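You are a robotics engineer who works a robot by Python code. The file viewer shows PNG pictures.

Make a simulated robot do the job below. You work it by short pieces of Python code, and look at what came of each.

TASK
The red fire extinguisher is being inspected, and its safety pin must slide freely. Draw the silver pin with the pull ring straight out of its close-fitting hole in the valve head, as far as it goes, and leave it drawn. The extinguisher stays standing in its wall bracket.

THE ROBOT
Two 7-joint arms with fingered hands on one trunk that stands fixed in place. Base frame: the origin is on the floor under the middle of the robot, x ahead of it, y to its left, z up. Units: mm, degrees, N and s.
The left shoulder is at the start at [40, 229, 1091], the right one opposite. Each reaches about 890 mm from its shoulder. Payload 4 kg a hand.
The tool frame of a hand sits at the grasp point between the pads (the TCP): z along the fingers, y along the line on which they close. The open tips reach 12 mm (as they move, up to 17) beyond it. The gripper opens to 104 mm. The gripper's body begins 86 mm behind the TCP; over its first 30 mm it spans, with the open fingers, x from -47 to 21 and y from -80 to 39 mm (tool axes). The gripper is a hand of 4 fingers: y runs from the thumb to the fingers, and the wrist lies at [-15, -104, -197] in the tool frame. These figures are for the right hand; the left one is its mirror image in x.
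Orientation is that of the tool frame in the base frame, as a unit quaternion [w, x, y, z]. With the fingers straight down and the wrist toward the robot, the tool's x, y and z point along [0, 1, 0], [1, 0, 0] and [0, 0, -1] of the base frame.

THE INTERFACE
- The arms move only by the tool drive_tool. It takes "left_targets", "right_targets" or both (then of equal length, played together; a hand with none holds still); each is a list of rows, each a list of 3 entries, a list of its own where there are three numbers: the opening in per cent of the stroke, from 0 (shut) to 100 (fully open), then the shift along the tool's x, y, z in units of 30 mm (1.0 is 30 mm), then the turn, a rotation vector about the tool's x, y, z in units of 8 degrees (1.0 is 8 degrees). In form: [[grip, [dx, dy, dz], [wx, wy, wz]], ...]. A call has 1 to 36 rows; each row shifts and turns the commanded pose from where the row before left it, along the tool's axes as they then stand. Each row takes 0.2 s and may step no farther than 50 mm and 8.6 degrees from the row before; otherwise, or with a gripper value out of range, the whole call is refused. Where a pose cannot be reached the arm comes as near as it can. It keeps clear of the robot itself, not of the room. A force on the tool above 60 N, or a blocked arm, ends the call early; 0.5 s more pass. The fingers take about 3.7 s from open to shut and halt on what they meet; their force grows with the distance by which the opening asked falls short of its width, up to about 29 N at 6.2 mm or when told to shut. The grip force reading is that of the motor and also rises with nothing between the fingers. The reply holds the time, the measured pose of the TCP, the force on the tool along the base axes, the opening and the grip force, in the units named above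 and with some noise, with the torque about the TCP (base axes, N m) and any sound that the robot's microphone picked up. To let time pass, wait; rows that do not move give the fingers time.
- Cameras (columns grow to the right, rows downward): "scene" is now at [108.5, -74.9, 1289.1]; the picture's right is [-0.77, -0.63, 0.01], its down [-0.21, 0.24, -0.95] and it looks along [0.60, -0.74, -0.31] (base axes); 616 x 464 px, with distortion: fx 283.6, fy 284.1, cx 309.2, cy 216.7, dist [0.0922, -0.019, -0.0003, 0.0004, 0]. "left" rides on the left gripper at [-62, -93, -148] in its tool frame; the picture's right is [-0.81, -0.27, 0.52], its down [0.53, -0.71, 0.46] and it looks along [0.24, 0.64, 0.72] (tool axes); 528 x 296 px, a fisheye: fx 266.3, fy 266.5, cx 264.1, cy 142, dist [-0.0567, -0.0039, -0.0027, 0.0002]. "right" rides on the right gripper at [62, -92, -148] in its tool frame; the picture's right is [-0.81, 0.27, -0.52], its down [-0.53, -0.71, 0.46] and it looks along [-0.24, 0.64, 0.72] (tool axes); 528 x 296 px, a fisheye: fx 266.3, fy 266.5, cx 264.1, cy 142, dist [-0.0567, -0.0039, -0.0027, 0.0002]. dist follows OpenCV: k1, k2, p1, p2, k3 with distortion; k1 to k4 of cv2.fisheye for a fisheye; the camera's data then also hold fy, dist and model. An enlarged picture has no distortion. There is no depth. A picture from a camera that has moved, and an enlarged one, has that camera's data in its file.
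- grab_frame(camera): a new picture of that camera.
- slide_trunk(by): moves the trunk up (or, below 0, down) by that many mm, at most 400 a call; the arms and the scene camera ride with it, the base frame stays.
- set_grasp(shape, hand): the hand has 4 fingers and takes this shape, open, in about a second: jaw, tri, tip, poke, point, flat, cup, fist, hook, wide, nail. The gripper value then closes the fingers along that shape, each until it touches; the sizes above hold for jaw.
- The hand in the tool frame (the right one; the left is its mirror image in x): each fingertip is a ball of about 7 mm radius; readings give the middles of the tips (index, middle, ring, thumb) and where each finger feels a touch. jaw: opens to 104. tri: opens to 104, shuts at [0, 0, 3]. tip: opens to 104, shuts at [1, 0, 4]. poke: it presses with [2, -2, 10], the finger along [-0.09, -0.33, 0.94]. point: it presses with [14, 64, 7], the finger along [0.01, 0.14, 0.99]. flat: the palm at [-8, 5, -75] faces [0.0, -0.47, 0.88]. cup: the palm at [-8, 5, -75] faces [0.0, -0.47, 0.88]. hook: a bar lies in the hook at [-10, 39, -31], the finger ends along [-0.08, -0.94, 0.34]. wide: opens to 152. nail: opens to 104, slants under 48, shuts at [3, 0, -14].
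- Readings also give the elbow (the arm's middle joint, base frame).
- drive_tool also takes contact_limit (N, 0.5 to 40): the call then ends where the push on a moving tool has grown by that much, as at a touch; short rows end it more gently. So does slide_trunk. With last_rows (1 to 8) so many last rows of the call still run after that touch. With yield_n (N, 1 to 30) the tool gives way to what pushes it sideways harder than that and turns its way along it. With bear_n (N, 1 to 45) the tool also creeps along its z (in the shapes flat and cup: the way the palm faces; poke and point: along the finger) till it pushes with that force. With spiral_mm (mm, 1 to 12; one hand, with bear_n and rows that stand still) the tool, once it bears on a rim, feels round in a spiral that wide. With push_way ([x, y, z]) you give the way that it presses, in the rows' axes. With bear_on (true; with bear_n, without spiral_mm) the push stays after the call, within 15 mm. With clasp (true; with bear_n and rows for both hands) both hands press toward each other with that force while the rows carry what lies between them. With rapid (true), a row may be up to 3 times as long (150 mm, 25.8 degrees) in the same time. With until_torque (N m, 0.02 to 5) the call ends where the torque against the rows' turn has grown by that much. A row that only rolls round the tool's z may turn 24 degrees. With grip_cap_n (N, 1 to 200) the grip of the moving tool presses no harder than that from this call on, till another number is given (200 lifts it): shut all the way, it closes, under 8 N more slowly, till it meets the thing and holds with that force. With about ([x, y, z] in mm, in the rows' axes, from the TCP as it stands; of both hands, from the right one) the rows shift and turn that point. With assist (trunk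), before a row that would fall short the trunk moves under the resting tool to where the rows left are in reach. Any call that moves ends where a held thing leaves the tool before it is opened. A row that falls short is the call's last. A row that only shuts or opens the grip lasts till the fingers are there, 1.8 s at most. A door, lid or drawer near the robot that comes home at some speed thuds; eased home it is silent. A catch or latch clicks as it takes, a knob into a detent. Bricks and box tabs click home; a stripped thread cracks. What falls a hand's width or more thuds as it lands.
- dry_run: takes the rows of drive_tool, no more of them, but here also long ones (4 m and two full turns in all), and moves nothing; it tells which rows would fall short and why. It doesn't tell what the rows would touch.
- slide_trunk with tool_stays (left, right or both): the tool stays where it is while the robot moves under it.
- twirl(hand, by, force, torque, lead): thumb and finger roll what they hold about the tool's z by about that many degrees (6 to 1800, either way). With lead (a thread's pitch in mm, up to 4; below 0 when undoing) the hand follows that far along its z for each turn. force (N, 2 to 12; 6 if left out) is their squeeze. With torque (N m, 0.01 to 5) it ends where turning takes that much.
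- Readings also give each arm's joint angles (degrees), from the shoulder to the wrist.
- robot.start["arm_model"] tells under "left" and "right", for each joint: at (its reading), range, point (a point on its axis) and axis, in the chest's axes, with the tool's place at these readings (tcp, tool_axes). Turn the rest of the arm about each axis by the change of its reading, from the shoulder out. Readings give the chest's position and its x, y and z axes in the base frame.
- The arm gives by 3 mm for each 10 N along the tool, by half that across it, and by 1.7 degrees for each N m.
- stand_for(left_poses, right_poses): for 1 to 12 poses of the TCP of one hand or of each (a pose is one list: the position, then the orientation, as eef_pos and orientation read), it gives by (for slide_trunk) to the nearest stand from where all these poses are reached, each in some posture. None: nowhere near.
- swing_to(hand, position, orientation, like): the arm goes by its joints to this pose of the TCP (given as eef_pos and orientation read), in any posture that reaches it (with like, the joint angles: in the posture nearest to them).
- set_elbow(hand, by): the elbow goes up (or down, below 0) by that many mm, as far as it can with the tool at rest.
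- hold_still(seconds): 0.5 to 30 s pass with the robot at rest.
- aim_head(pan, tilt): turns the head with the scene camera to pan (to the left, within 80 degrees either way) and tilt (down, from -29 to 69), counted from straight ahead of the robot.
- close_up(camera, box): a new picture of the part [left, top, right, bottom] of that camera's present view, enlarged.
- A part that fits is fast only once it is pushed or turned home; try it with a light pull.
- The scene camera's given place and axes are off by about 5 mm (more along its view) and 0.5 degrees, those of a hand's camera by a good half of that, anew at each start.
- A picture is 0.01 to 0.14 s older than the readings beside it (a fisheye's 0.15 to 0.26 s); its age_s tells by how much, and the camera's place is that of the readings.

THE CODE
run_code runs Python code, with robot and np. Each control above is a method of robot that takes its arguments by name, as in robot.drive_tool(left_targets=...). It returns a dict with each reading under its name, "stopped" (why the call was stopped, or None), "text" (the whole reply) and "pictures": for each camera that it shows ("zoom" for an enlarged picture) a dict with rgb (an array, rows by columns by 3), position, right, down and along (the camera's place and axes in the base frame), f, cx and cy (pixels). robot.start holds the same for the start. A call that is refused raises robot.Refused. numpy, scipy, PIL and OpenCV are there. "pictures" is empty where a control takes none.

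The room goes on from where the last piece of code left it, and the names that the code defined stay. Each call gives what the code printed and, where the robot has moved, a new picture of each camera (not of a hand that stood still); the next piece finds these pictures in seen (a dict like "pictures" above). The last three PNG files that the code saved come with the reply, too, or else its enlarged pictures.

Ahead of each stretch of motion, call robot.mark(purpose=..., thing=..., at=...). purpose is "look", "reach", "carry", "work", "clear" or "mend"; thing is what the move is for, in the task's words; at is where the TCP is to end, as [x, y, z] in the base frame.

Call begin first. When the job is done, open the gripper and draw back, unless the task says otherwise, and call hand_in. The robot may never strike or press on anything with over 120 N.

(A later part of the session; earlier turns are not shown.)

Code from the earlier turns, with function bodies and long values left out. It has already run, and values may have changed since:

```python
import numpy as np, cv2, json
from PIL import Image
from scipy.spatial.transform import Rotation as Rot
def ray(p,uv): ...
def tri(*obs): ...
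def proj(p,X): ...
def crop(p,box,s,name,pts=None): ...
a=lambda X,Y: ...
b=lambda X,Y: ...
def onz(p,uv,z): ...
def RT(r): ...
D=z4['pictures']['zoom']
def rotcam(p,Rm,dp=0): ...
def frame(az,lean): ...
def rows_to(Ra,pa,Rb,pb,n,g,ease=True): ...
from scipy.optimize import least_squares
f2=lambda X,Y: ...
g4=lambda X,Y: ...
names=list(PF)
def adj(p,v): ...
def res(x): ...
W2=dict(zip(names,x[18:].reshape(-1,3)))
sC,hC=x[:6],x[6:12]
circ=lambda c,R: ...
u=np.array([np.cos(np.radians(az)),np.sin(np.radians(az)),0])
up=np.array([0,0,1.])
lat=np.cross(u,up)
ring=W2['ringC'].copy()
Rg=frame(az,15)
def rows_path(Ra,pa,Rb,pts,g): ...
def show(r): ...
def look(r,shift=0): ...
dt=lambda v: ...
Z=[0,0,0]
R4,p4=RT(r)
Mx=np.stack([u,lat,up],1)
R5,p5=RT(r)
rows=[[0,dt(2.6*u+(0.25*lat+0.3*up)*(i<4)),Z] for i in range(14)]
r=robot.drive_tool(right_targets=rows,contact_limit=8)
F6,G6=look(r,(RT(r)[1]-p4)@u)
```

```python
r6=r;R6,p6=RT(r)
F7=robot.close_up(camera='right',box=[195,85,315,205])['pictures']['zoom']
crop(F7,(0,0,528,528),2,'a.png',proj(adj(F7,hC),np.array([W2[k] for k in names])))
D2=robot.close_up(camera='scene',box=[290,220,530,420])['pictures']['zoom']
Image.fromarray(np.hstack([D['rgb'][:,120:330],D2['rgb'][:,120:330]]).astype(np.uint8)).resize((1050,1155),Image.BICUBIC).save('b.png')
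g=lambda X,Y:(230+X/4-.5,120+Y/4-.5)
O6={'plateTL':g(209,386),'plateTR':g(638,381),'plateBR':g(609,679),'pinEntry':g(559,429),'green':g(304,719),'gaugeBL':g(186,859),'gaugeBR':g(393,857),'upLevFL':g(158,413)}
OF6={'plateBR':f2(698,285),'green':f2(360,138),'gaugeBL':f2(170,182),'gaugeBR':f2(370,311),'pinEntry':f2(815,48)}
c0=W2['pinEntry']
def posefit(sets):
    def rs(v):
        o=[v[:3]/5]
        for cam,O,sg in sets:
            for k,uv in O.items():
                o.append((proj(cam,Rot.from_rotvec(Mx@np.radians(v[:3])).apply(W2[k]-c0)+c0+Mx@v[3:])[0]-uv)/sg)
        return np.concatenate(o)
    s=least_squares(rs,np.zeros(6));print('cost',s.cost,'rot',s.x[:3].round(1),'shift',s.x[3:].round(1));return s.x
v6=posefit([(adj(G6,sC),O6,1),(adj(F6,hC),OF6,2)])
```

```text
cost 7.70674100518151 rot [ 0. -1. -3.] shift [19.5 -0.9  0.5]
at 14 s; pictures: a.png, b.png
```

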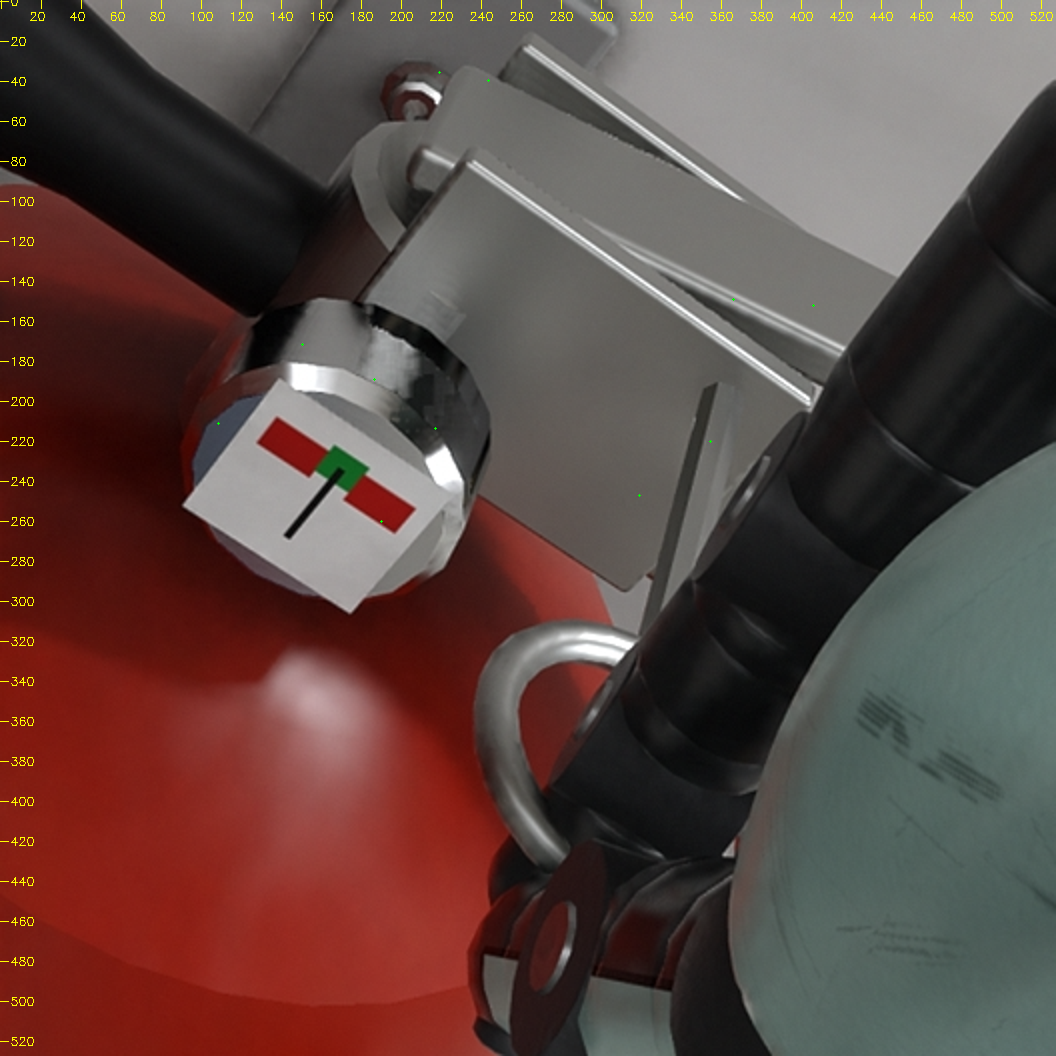

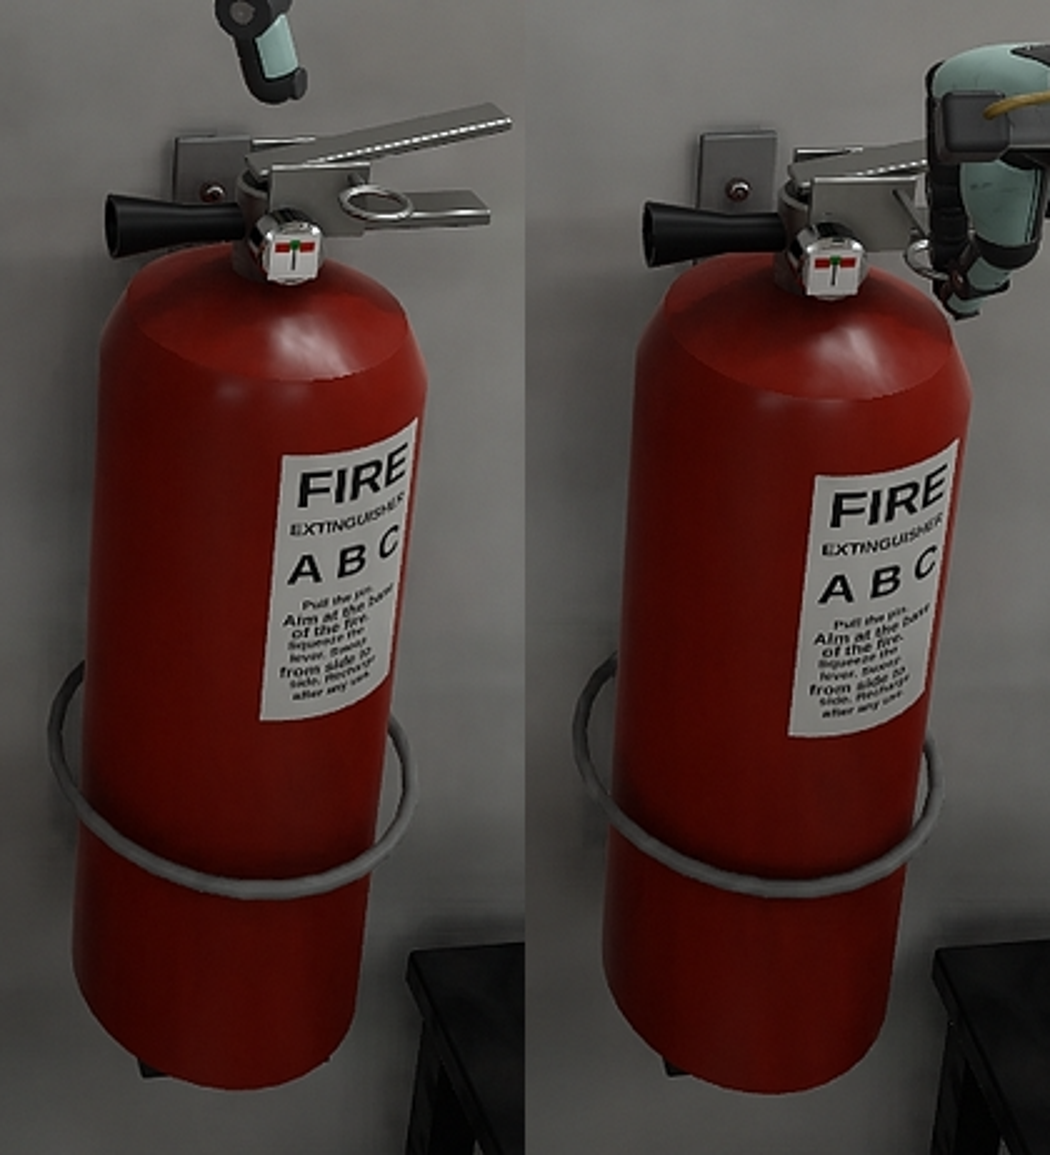

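```python
d=0.8*u-1.2*up-0.5*lat
robot.mark(purpose='work',thing='safety pin',at=(p6+d).round(1).tolist())
r=robot.drive_tool(right_targets=[[0,dt(d/2),Z]]*2+[[0,Z,Z]]*4);show(r)
print('force along,left,up',np.array(r['right_contact_force'])@Mx,np.array(r['right_mean force'])@Mx)
F8,G8=look(r,(RT(r)[1]-p4)@u)
```

```text
stopped None
time 15.1
right_eef_pos [327.1, -678.4, 958.5]
right_orientation [0.117, 0.92, 0.371, 0.047]
right_contact_force [6.4, -9.1, -1.8]
right_wrist_torque [-0.01, 0.03, -0.09]
right_finger_gap 0.1
right_finger_force 24.4
right_fingertips [[1.8, 3.7, 4.4], [-9.8, -3.3, -59.4], [-24.4, -3.8, -65.7], [0.9, -4.0, 2.3]]
['right_contact_force: [6.4, -9.1, -1.8]', 'right_mean force: [6.11, -9.1, -2.38]', 'right_touch: [[3.1, 2.3, -2.8], -, -, [1.3, -1.3, -3.4]]', 'right_joint angles: [45.4, 130.1, -65.1, 119.9, 52.4, -35.7, 77.0]', 'right_elbow: [-93.4, -509.8, 1240.4]', "right joints allow a turn about the tool's z of: [130.0, -20.0]"]
force along,left,up [-10.9826617  -1.7751456  -1.8      ] [-10.78012127  -1.98269649  -2.38      ]
tcp,index,thumb (along,left,up) [[63.4  1.3 -6.2]
 [58.7  3.1 -9.5]
 [66.7  2.2 -9.4]]
at 15 s; pictures: scene, a.png, b.png
```

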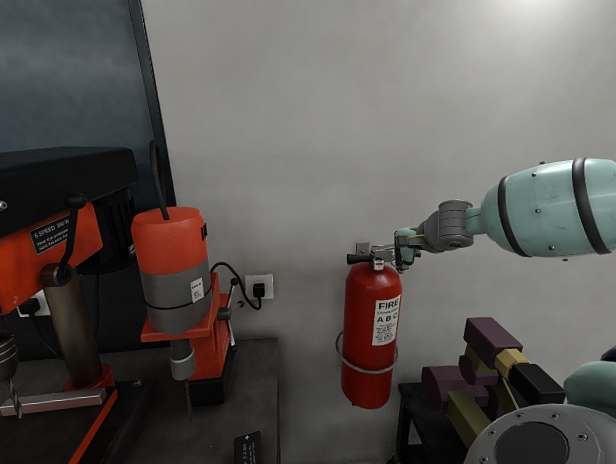

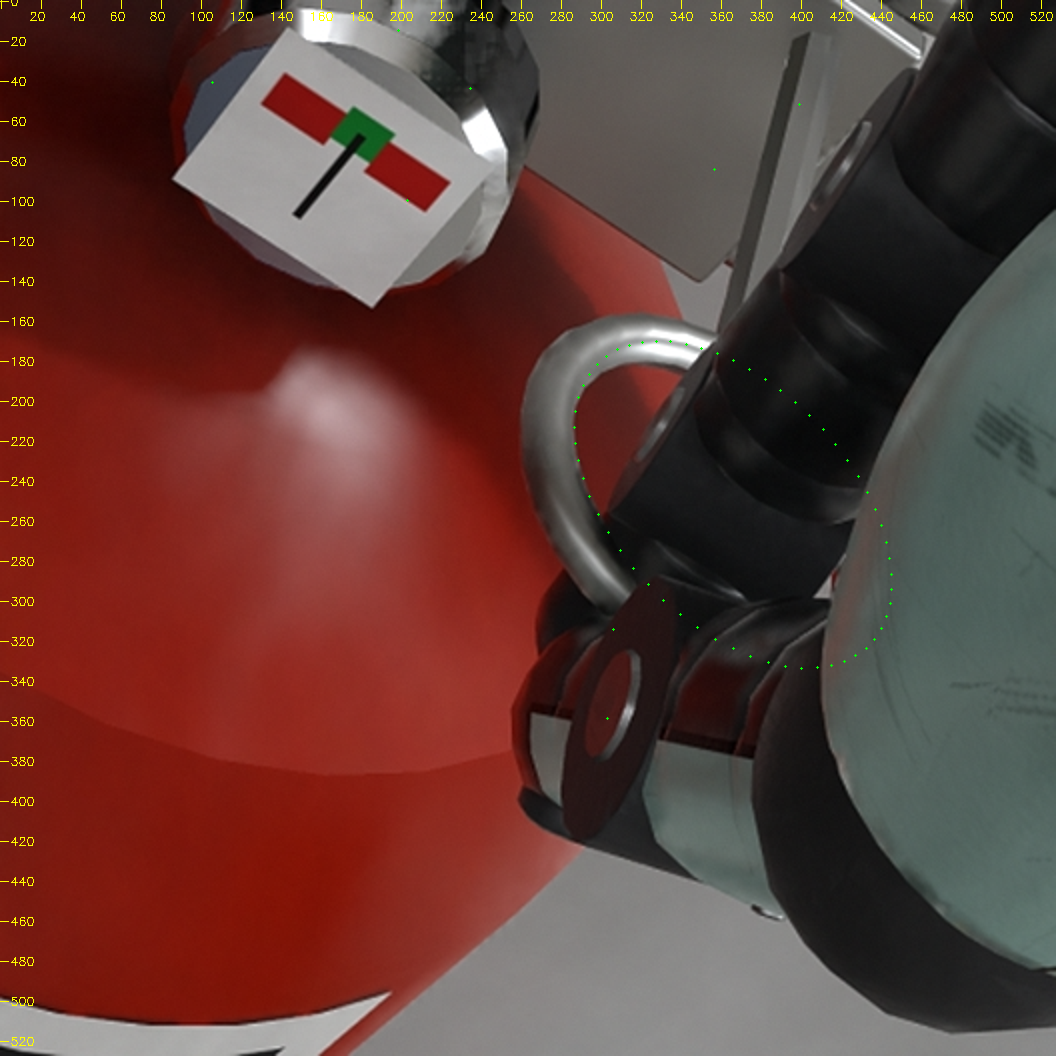

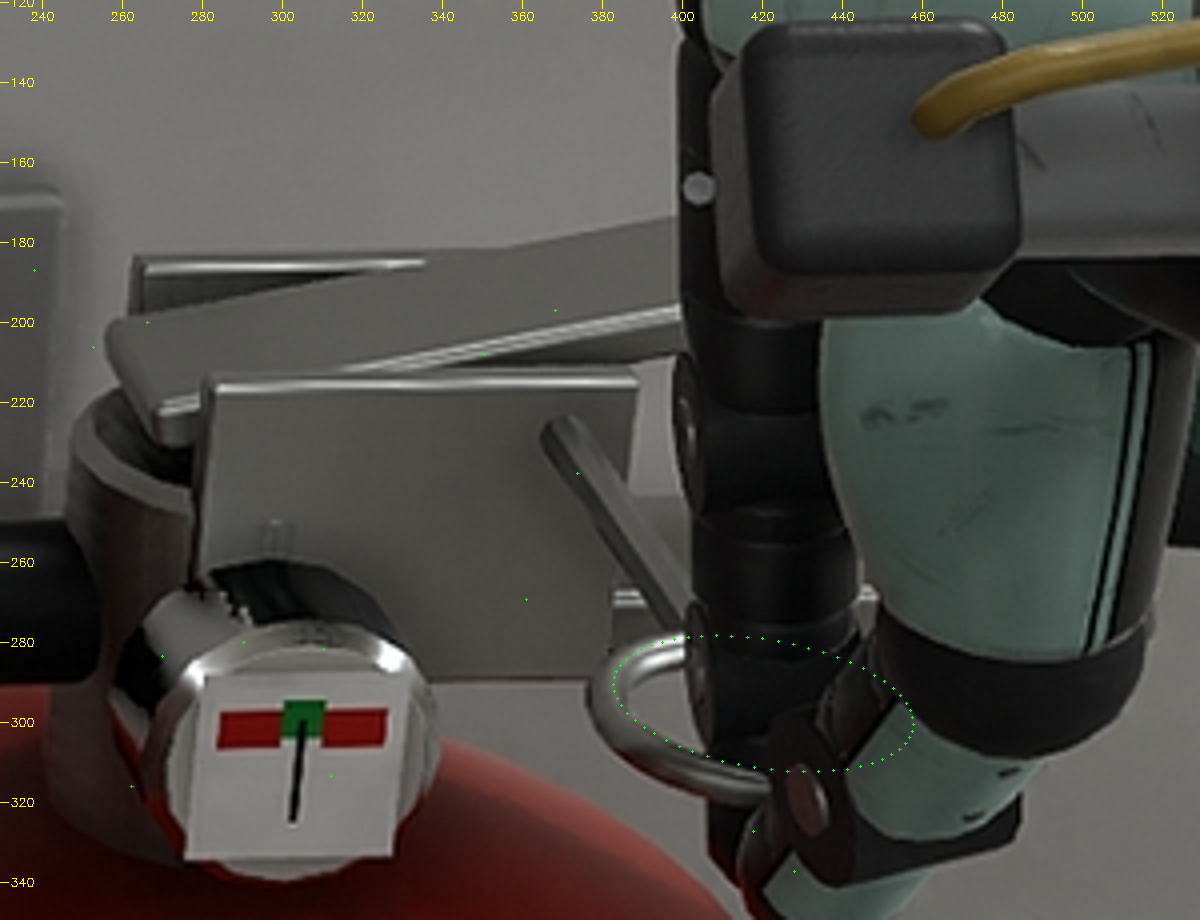

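```python
d=3.5*u-3.0*up-1.6*lat
robot.mark(purpose='work',thing='safety pin',at=(p6+d).round(1).tolist())
r=robot.drive_tool(right_targets=[[0,dt(d/3),Z]]*3+[[0,Z,Z]]*3,contact_limit=7);show(r)
print('force along,left,up',np.array(r['right_contact_force'])@Mx,np.array(r.get('right_mean force',Z))@Mx)
F9,G9=look(r,(RT(r)[1]-p4)@u)
```

```text
stopped None
time 16.5
right_eef_pos [323.1, -676.7, 957.1]
right_orientation [0.117, 0.92, 0.371, 0.048]
right_contact_force [9.7, -10.8, -0.2]
right_wrist_torque [0.07, 0.02, -0.05]
right_finger_gap 0.1
right_finger_force 24.0
right_fingertips [[0.9, 5.0, 5.1], [-9.8, -3.3, -59.4], [-24.4, -3.8, -65.7], [1.9, -1.4, 2.0]]
['right_contact_force: [9.7, -10.8, -0.2]', 'right_mean force: [9.62, -11.23, 0.18]', 'right_touch: [[1.7, 5.1, -4.1], -, -, [2.8, 1.1, -4.9]]', 'right_joint angles: [45.9, 130.3, -65.7, 120.5, 51.7, -35.6, 77.5]', 'right_elbow: [-95.3, -505.5, 1240.8]', "right joints allow a turn about the tool's z of: [120.0, -20.0]"]
force along,left,up [-14.50410979  -0.60066557  -0.2       ] [-14.75598445  -0.95823956   0.18      ]
tcp,index,thumb (along,left,up) [[ 67.4  -0.4  -7.6]
 [ 61.3   0.5 -11.3]
 [ 68.2   1.5  -9.9]]
at 17 s; pictures: scene, a.png, b.png
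```

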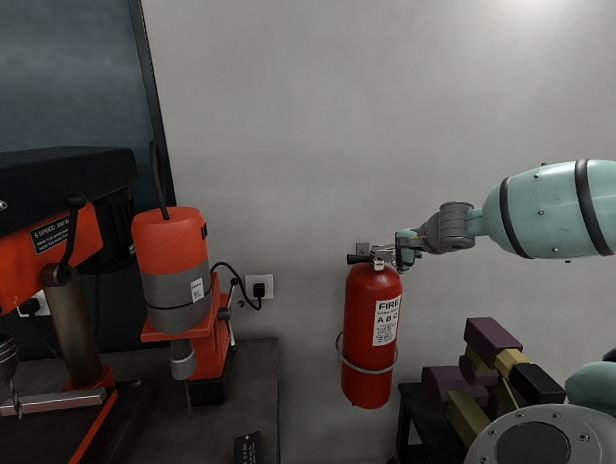

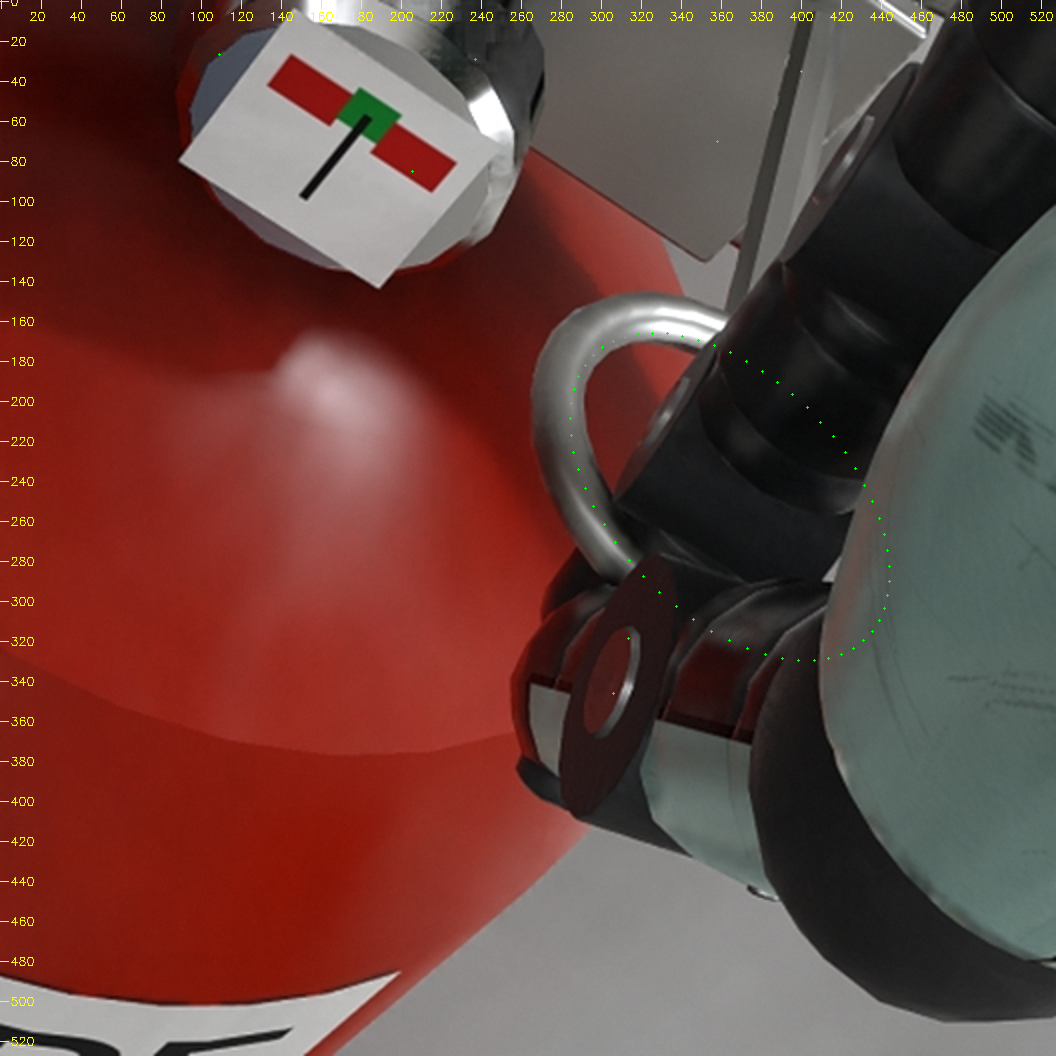

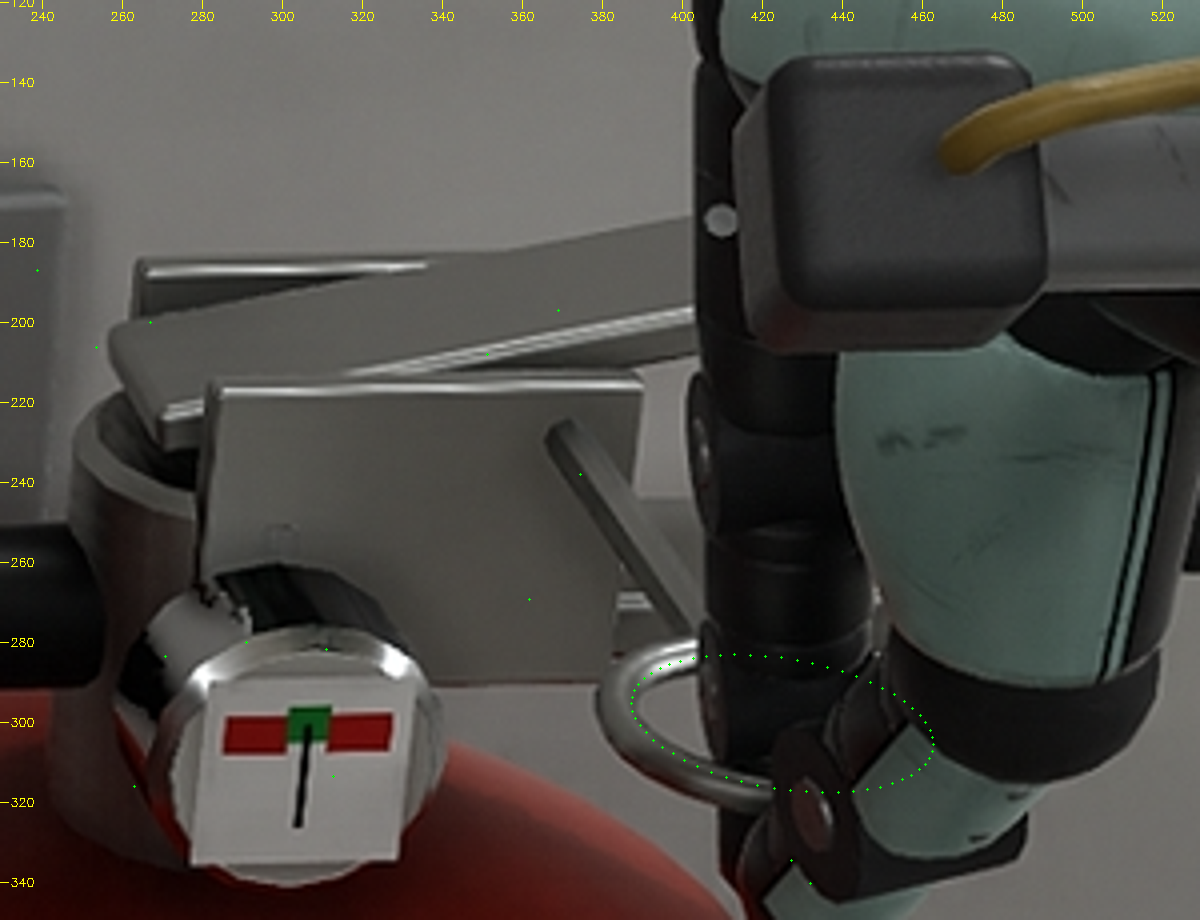

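```python
def ringedge(cam,v,s):
    Rm=Rot.from_rotvec(Mx@np.radians(v[:3]))
    X=Rm.apply(circ(ring+s*u,14)-c0)+c0+Mx@v[3:]
    uv=proj(cam,X);rad=2*cam['f']/((X-cam['position'])@cam['along'])
    return (uv[:,0]-rad).min(),(uv[:,1]-rad).min()
O9={'plateTL':g(214,389),'plateTR':g(643,384),'plateBR':g(615,683),'pinEntry':g(564,433),'green':g(309,724),'gaugeBL':g(190,864),'gaugeBR':g(397,861),'upLevFL':g(162,417)}
OF9={'plateBR':f2(706,263),'green':f2(369,116),'gaugeBL':f2(178,160),'gaugeBR':f2(379,289)}
v9=posefit([(adj(G9,sC),O9,1),(adj(F9,hC),OF9,1)])
v6=posefit([(adj(G6,sC),O6,1),(adj(F6,hC),{k:OF6[k] for k in OF9},1)])
for Fx,v,e in((F6,v6,f2(517,318)),(F9,v9,f2(531,292))):
    cam=adj(Fx,hC)
    s=least_squares(lambda s:np.array(ringedge(cam,v,s[0]))-e,[31.]);print('travel',s.x,s.fun)
```

```text
cost 5.132736528224825 rot [-0.1 -1.  -2.7] shift [19.8 -1.5  0.2]
cost 10.262434995531788 rot [-0.5 -1.3 -2.4] shift [19.1 -1.1  0.3]
travel [32.26096258] [1.26989194 0.48437588]
travel [33.19997258] [-4.03803874 -1.57239669]
at 17 s; pictures: none, as the robot has not moved
```

```python
R9,p9=RT(r)
d=-9*u+3*up
robot.mark(purpose='clear',thing='pull ring of the safety pin',at=(p9+d).round(1).tolist())
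r=robot.drive_tool(right_targets=[[0,dt(d/4),Z]]*4+[[14,Z,Z]]*3);show(r)
print('force along,left,up',np.array(r['right_contact_force'])@Mx,np.array(r.get('right_mean force',Z))@Mx)
F10,G10=look(r,42)
```

```text
stopped None
time 20.0
right_eef_pos [328.8, -681.0, 964.0]
right_orientation [0.122, 0.919, 0.371, 0.051]
right_contact_force [5.2, -5.7, 1.9]
right_wrist_torque [-0.02, -0.04, 0.0]
right_finger_gap 13.1
right_finger_force 0.0
right_fingertips [[-0.5, 14.9, 4.2], [-9.0, -4.0, -47.8], [-25.3, -6.6, -55.3], [-0.4, -15.7, 2.8]]
['right_contact_force: [5.2, -5.7, 1.9]', 'right_mean force: [5.42, -4.99, 2.39]', 'right_touch: [[0.9, 9.0, 2.9], -, -, -]', 'right_joint angles: [45.0, 130.0, -64.3, 119.0, 53.3, -35.2, 76.2]', 'right_elbow: [-92.6, -510.0, 1242.9]', "right joints allow a turn about the tool's z of: [130.0, -20.0]"]
force along,left,up [-7.71120807 -0.25936491  1.9       ] [-7.35671759  0.39396234  2.39      ]
tcp,index,thumb (along,left,up) [[60.3  0.7 -0.7]
 [44.9  0.1 -0.8]
 [74.7  0.4 -7.5]]
at 20 s; pictures: scene, right, a.png, b.png
```

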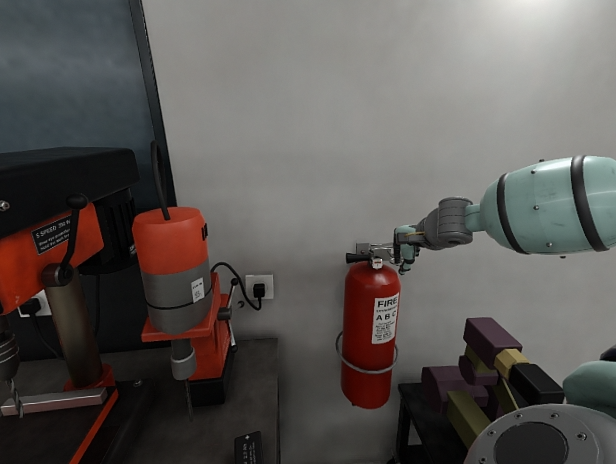

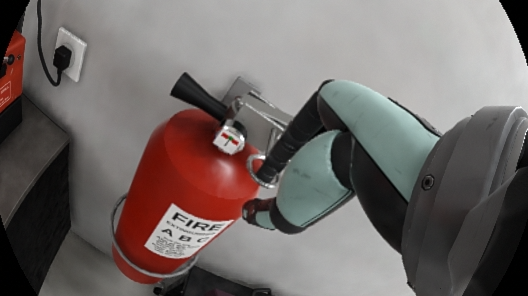

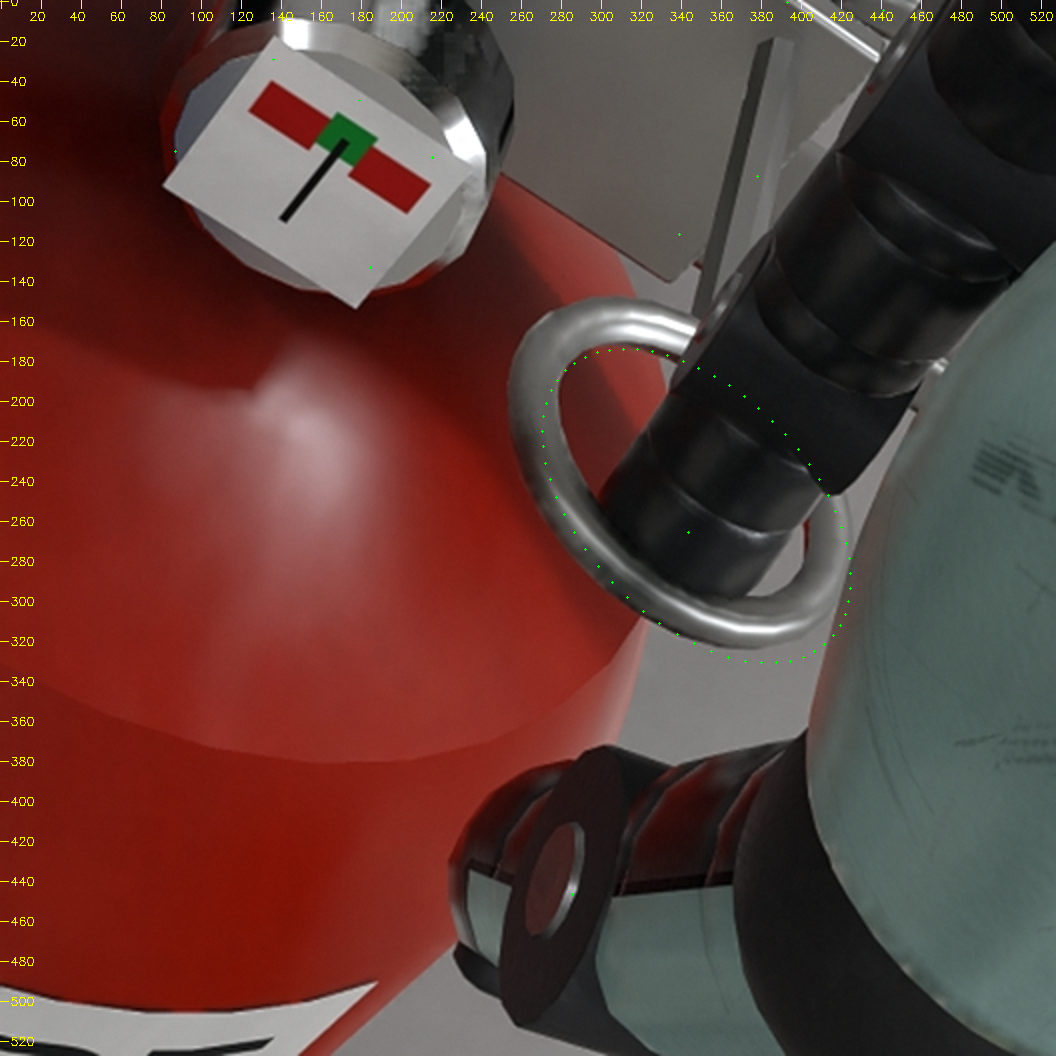

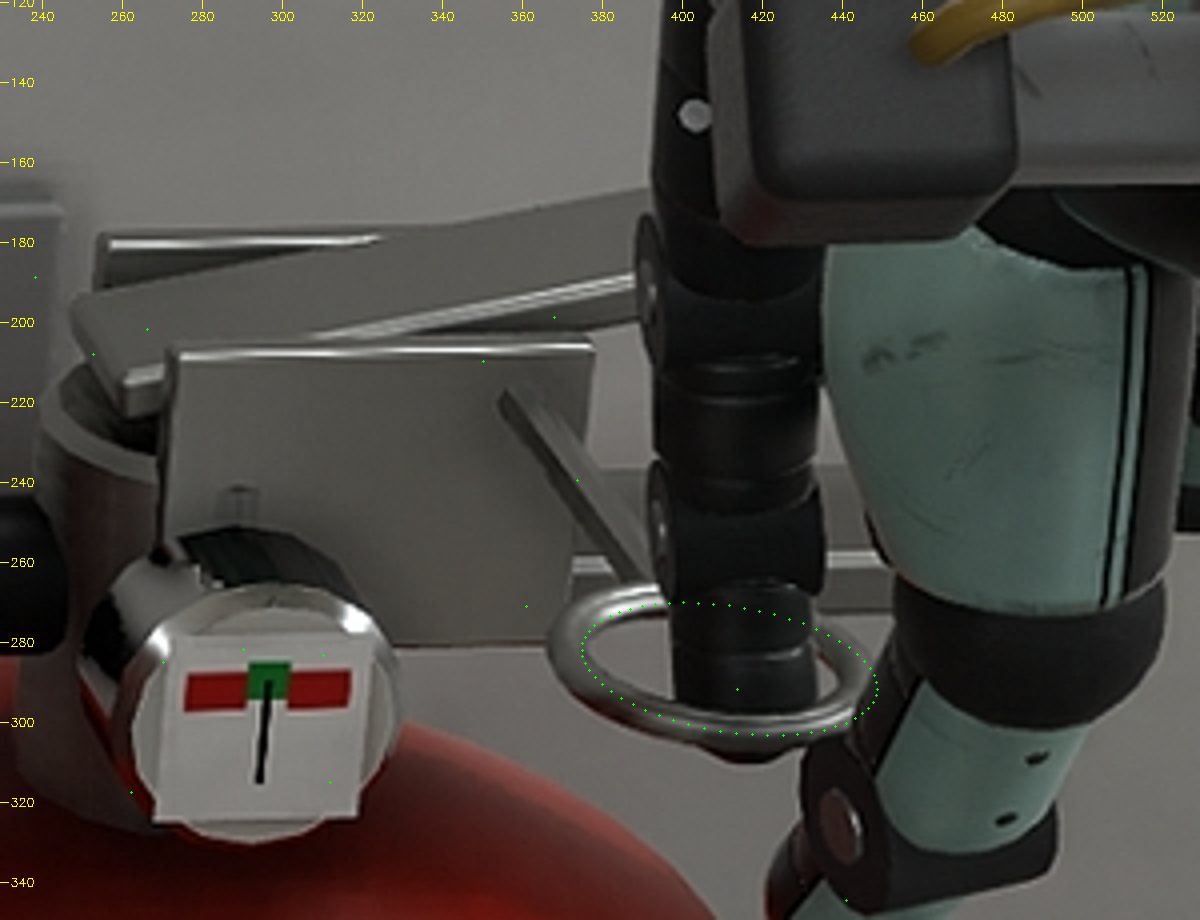

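```python
R10,p10=RT(r)
d=-10*u
robot.mark(purpose='clear',thing='pull ring of the safety pin',at=(p10+d).round(1).tolist())
r=robot.drive_tool(right_targets=[[14,dt(d/5),Z]]*5);show(r)
print('force along,left,up',np.array(r['right_contact_force'])@Mx)
F11,G11=look(r,33)
```

```text
stopped None
time 21.5
right_eef_pos [333.7, -688.1, 964.8]
right_orientation [0.121, 0.92, 0.371, 0.05]
right_contact_force [2.6, -4.1, 1.1]
right_wrist_torque [-0.03, -0.01, -0.02]
right_finger_gap 15.0
right_finger_force 0.0
right_fingertips [[1.4, 11.1, 2.5], [-9.3, -3.4, -47.2], [-25.3, -6.6, -55.3], [-0.3, -15.2, 2.2]]
['right_contact_force: [2.6, -4.1, 1.1]', 'right_touch: [[1.0, 6.2, 2.2], -, -, -]', 'right_joint angles: [44.0, 128.8, -63.4, 117.1, 54.4, -35.0, 75.0]', 'right_elbow: [-83.3, -514.8, 1240.8]', "right joints allow a turn about the tool's z of: [90.0, -360.0]"]
force along,left,up [-4.75021995 -1.00270156  1.1       ]
tcp,index,thumb (along,left,up) [[51.8 -0.8  0.1]
 [40.4  0.6  0.6]
 [65.9 -1.  -6. ]]
at 21 s; pictures: scene, right, a.png, b.png
```

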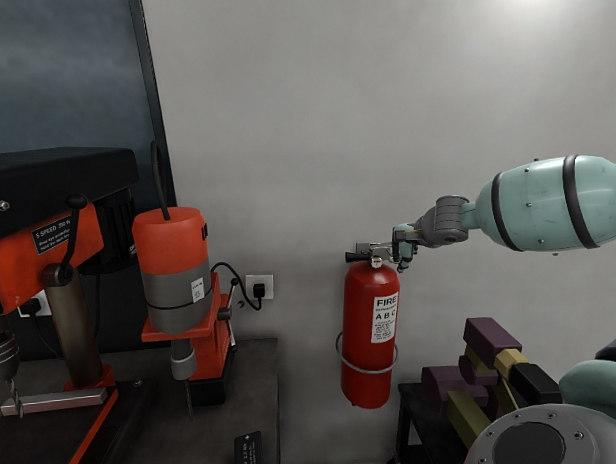

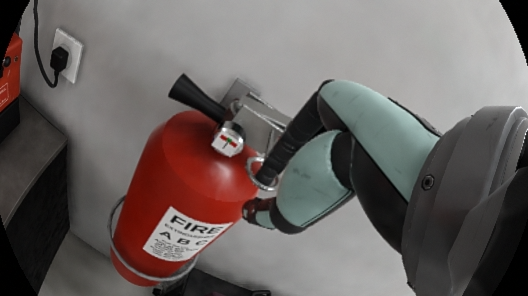

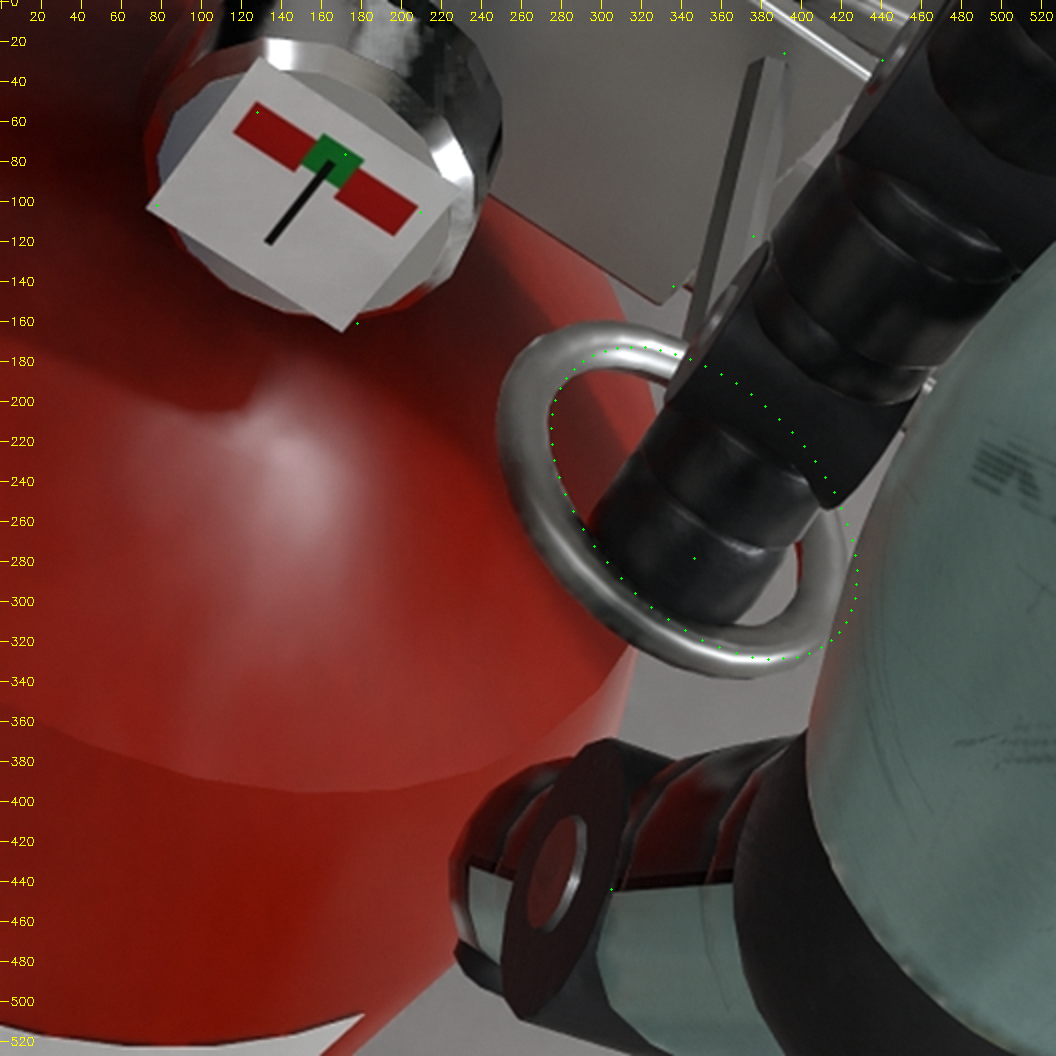

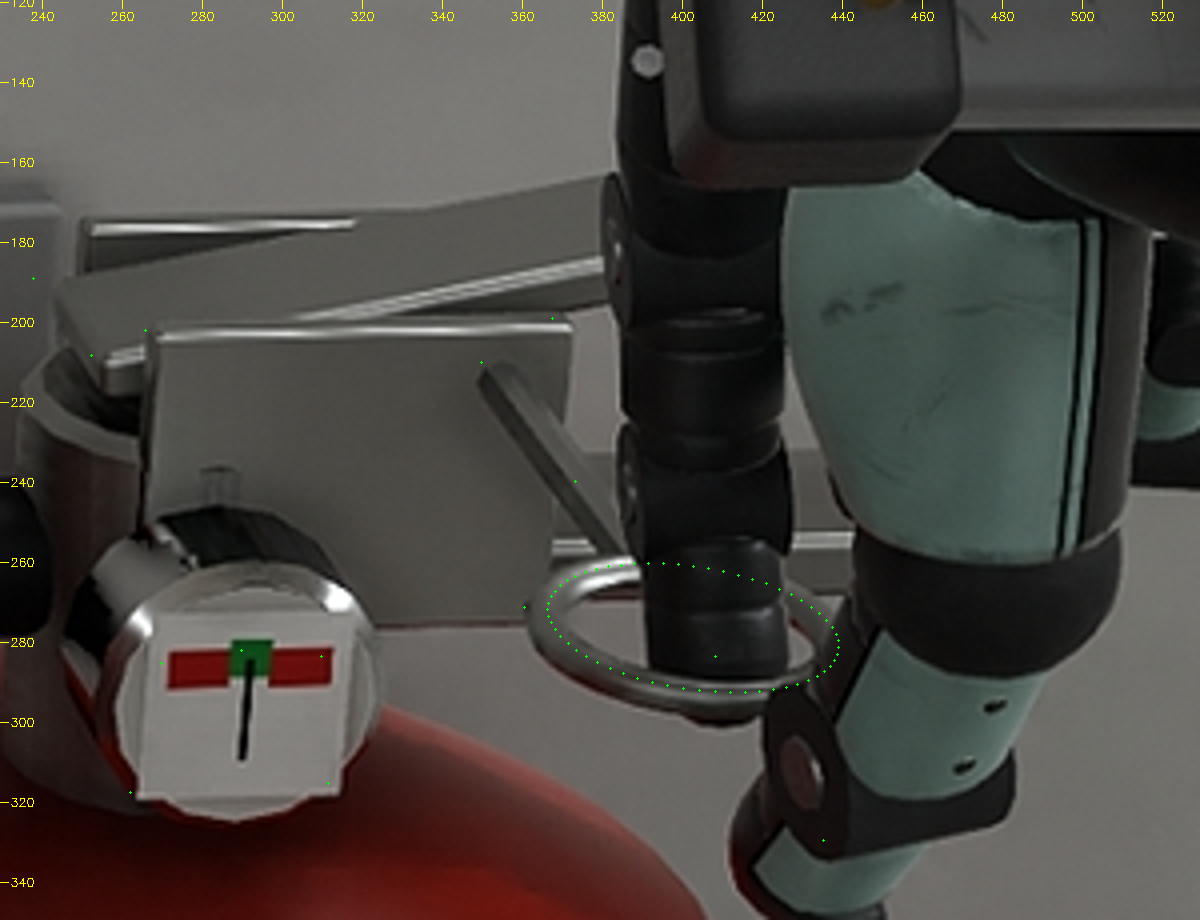

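```python
R11,p11=RT(r)
steps=[(-2.2,0,14),(-1.8,.5,14),(-.5,2.5,14),(0,5,14),(0,8,14),(2,12,14),(7,16,14),(13,18,100),(19,18,100),(22,16,100),(22,13,100),(19,9,100),(14,6,100),(8,3,100),(3,1,100)]
tot=sum(a_*u+b_*up for a_,b_,_ in steps)
robot.mark(purpose='clear',thing='pull ring of the safety pin',at=(p11+tot).round(1).tolist())
rows=[[g_,dt(a_*u+b_*up),Z] for a_,b_,g_ in steps]
t=robot.dry_run(right_targets=rows)['text'];print(t)
if 'every row is in reach' in t:
    r=robot.drive_tool(right_targets=rows);show(r)
    G12=robot.close_up(camera='scene',box=[330,215,430,290])['pictures']['zoom']
    F12=robot.close_up(camera='right',box=[160,130,260,220])['pictures']['zoom']
    D3=robot.close_up(camera='scene',box=[290,220,530,420])['pictures']['zoom']
    ov=np.vstack([circ(ring+32*u,14)]+[W2[k] for k in names])
    crop(F12,(0,0,528,528),2,'a.png',proj(adj(F12,hC),ov))
    crop(G12,(230,120,530,350),4,'b.png',proj(adj(G12,sC),ov))
    Image.fromarray(np.hstack([D['rgb'][:,120:330],D3['rgb'][:,120:330]]).astype(np.uint8)).resize((840,924),Image.BICUBIC).save('c.png')
```

```text
every row is in reach
right fingertips at the last pose, as now bent (base frame): [[256.0, -605.0, 1092.0], [230.0, -593.0, 1137.0], [215.0, -600.0, 1144.0], [238.0, -588.0, 1086.0]]
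stopped None
time 24.9
right_eef_pos [248.5, -597.0, 1093.1]
right_orientation [0.121, 0.919, 0.371, 0.05]
right_contact_force [-0.2, -0.5, -0.2]
right_wrist_torque [0.01, 0.02, 0.0]
right_finger_gap 104.1
right_finger_force 0.0
right_fingertips [[-0.2, 59.1, 2.7], [-9.3, -3.4, -47.2], [-25.3, -6.6, -55.3], [0.1, -60.0, 2.5]]
['right_contact_force: [-0.2, -0.5, -0.2]', 'right_joint angles: [74.1, 139.1, -50.6, 131.7, 80.3, -65.5, 50.7]', 'right_elbow: [-189.9, -473.3, 1175.4]', "right joints allow a turn about the tool's z of: [140.0, -210.0]"]
at 25 s; pictures: scene, right, a.png, b.png, c.png
```

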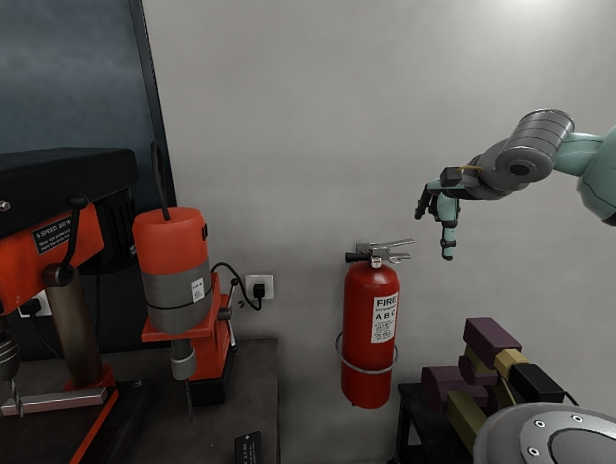

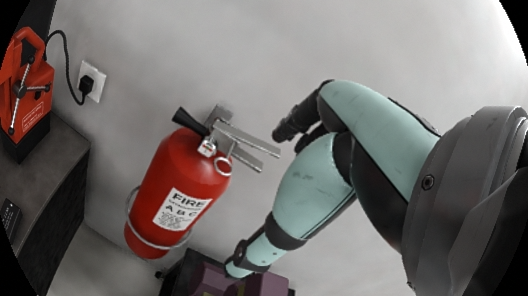

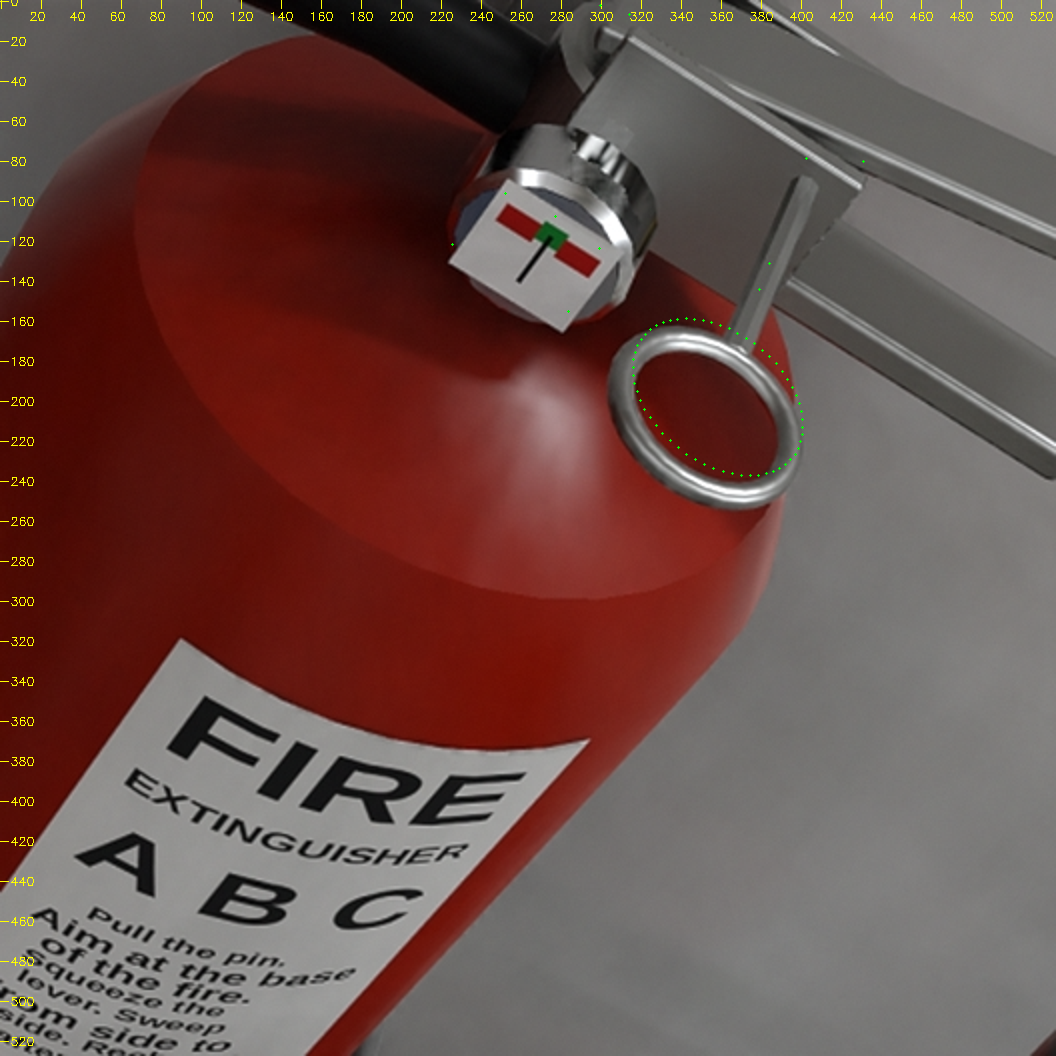

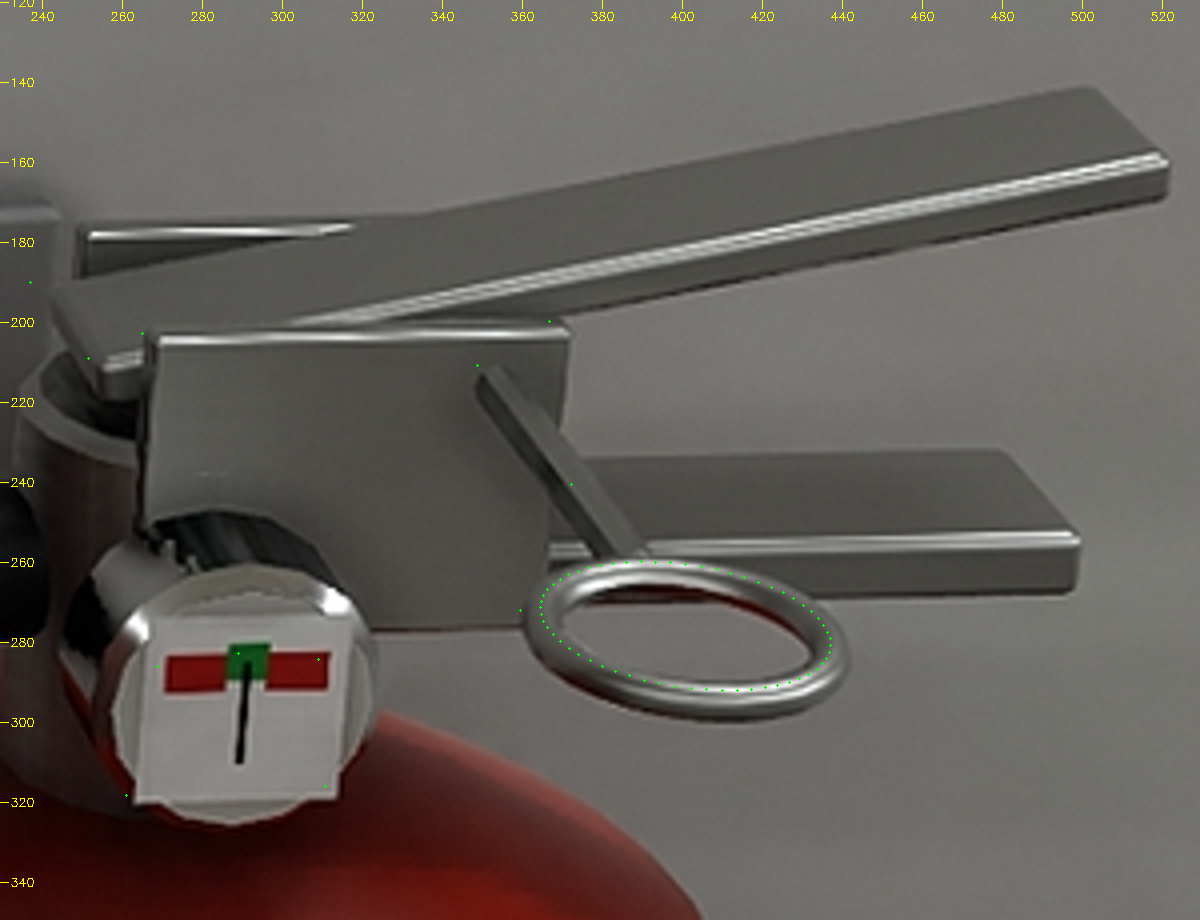

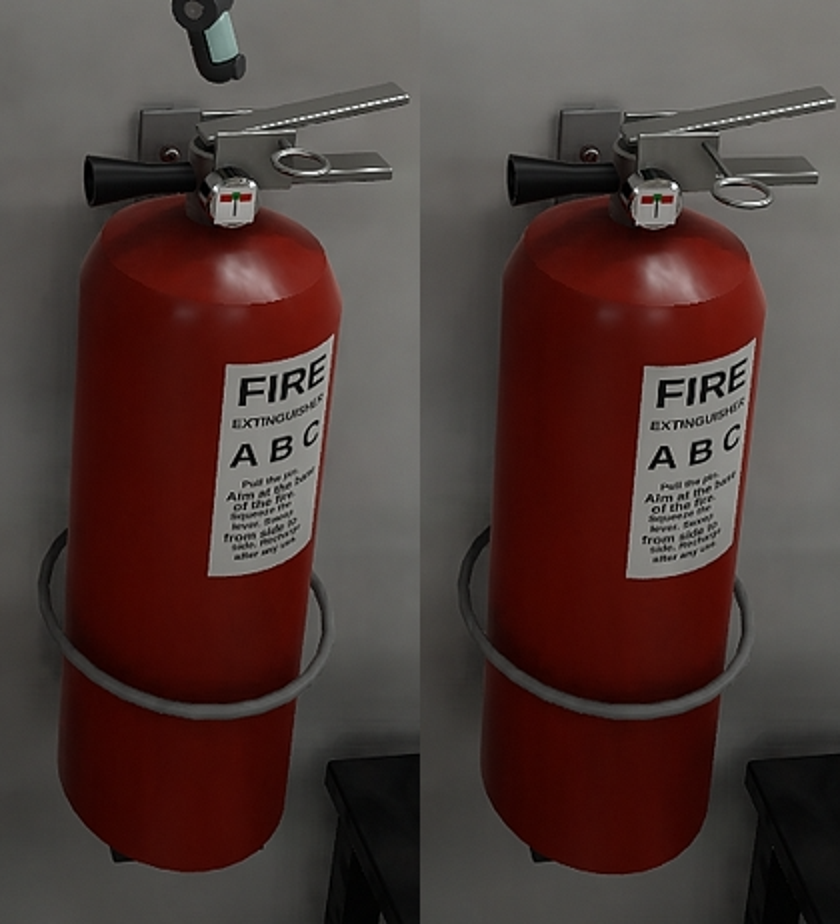

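Request:
hand_in()

```text
Handed in.
```

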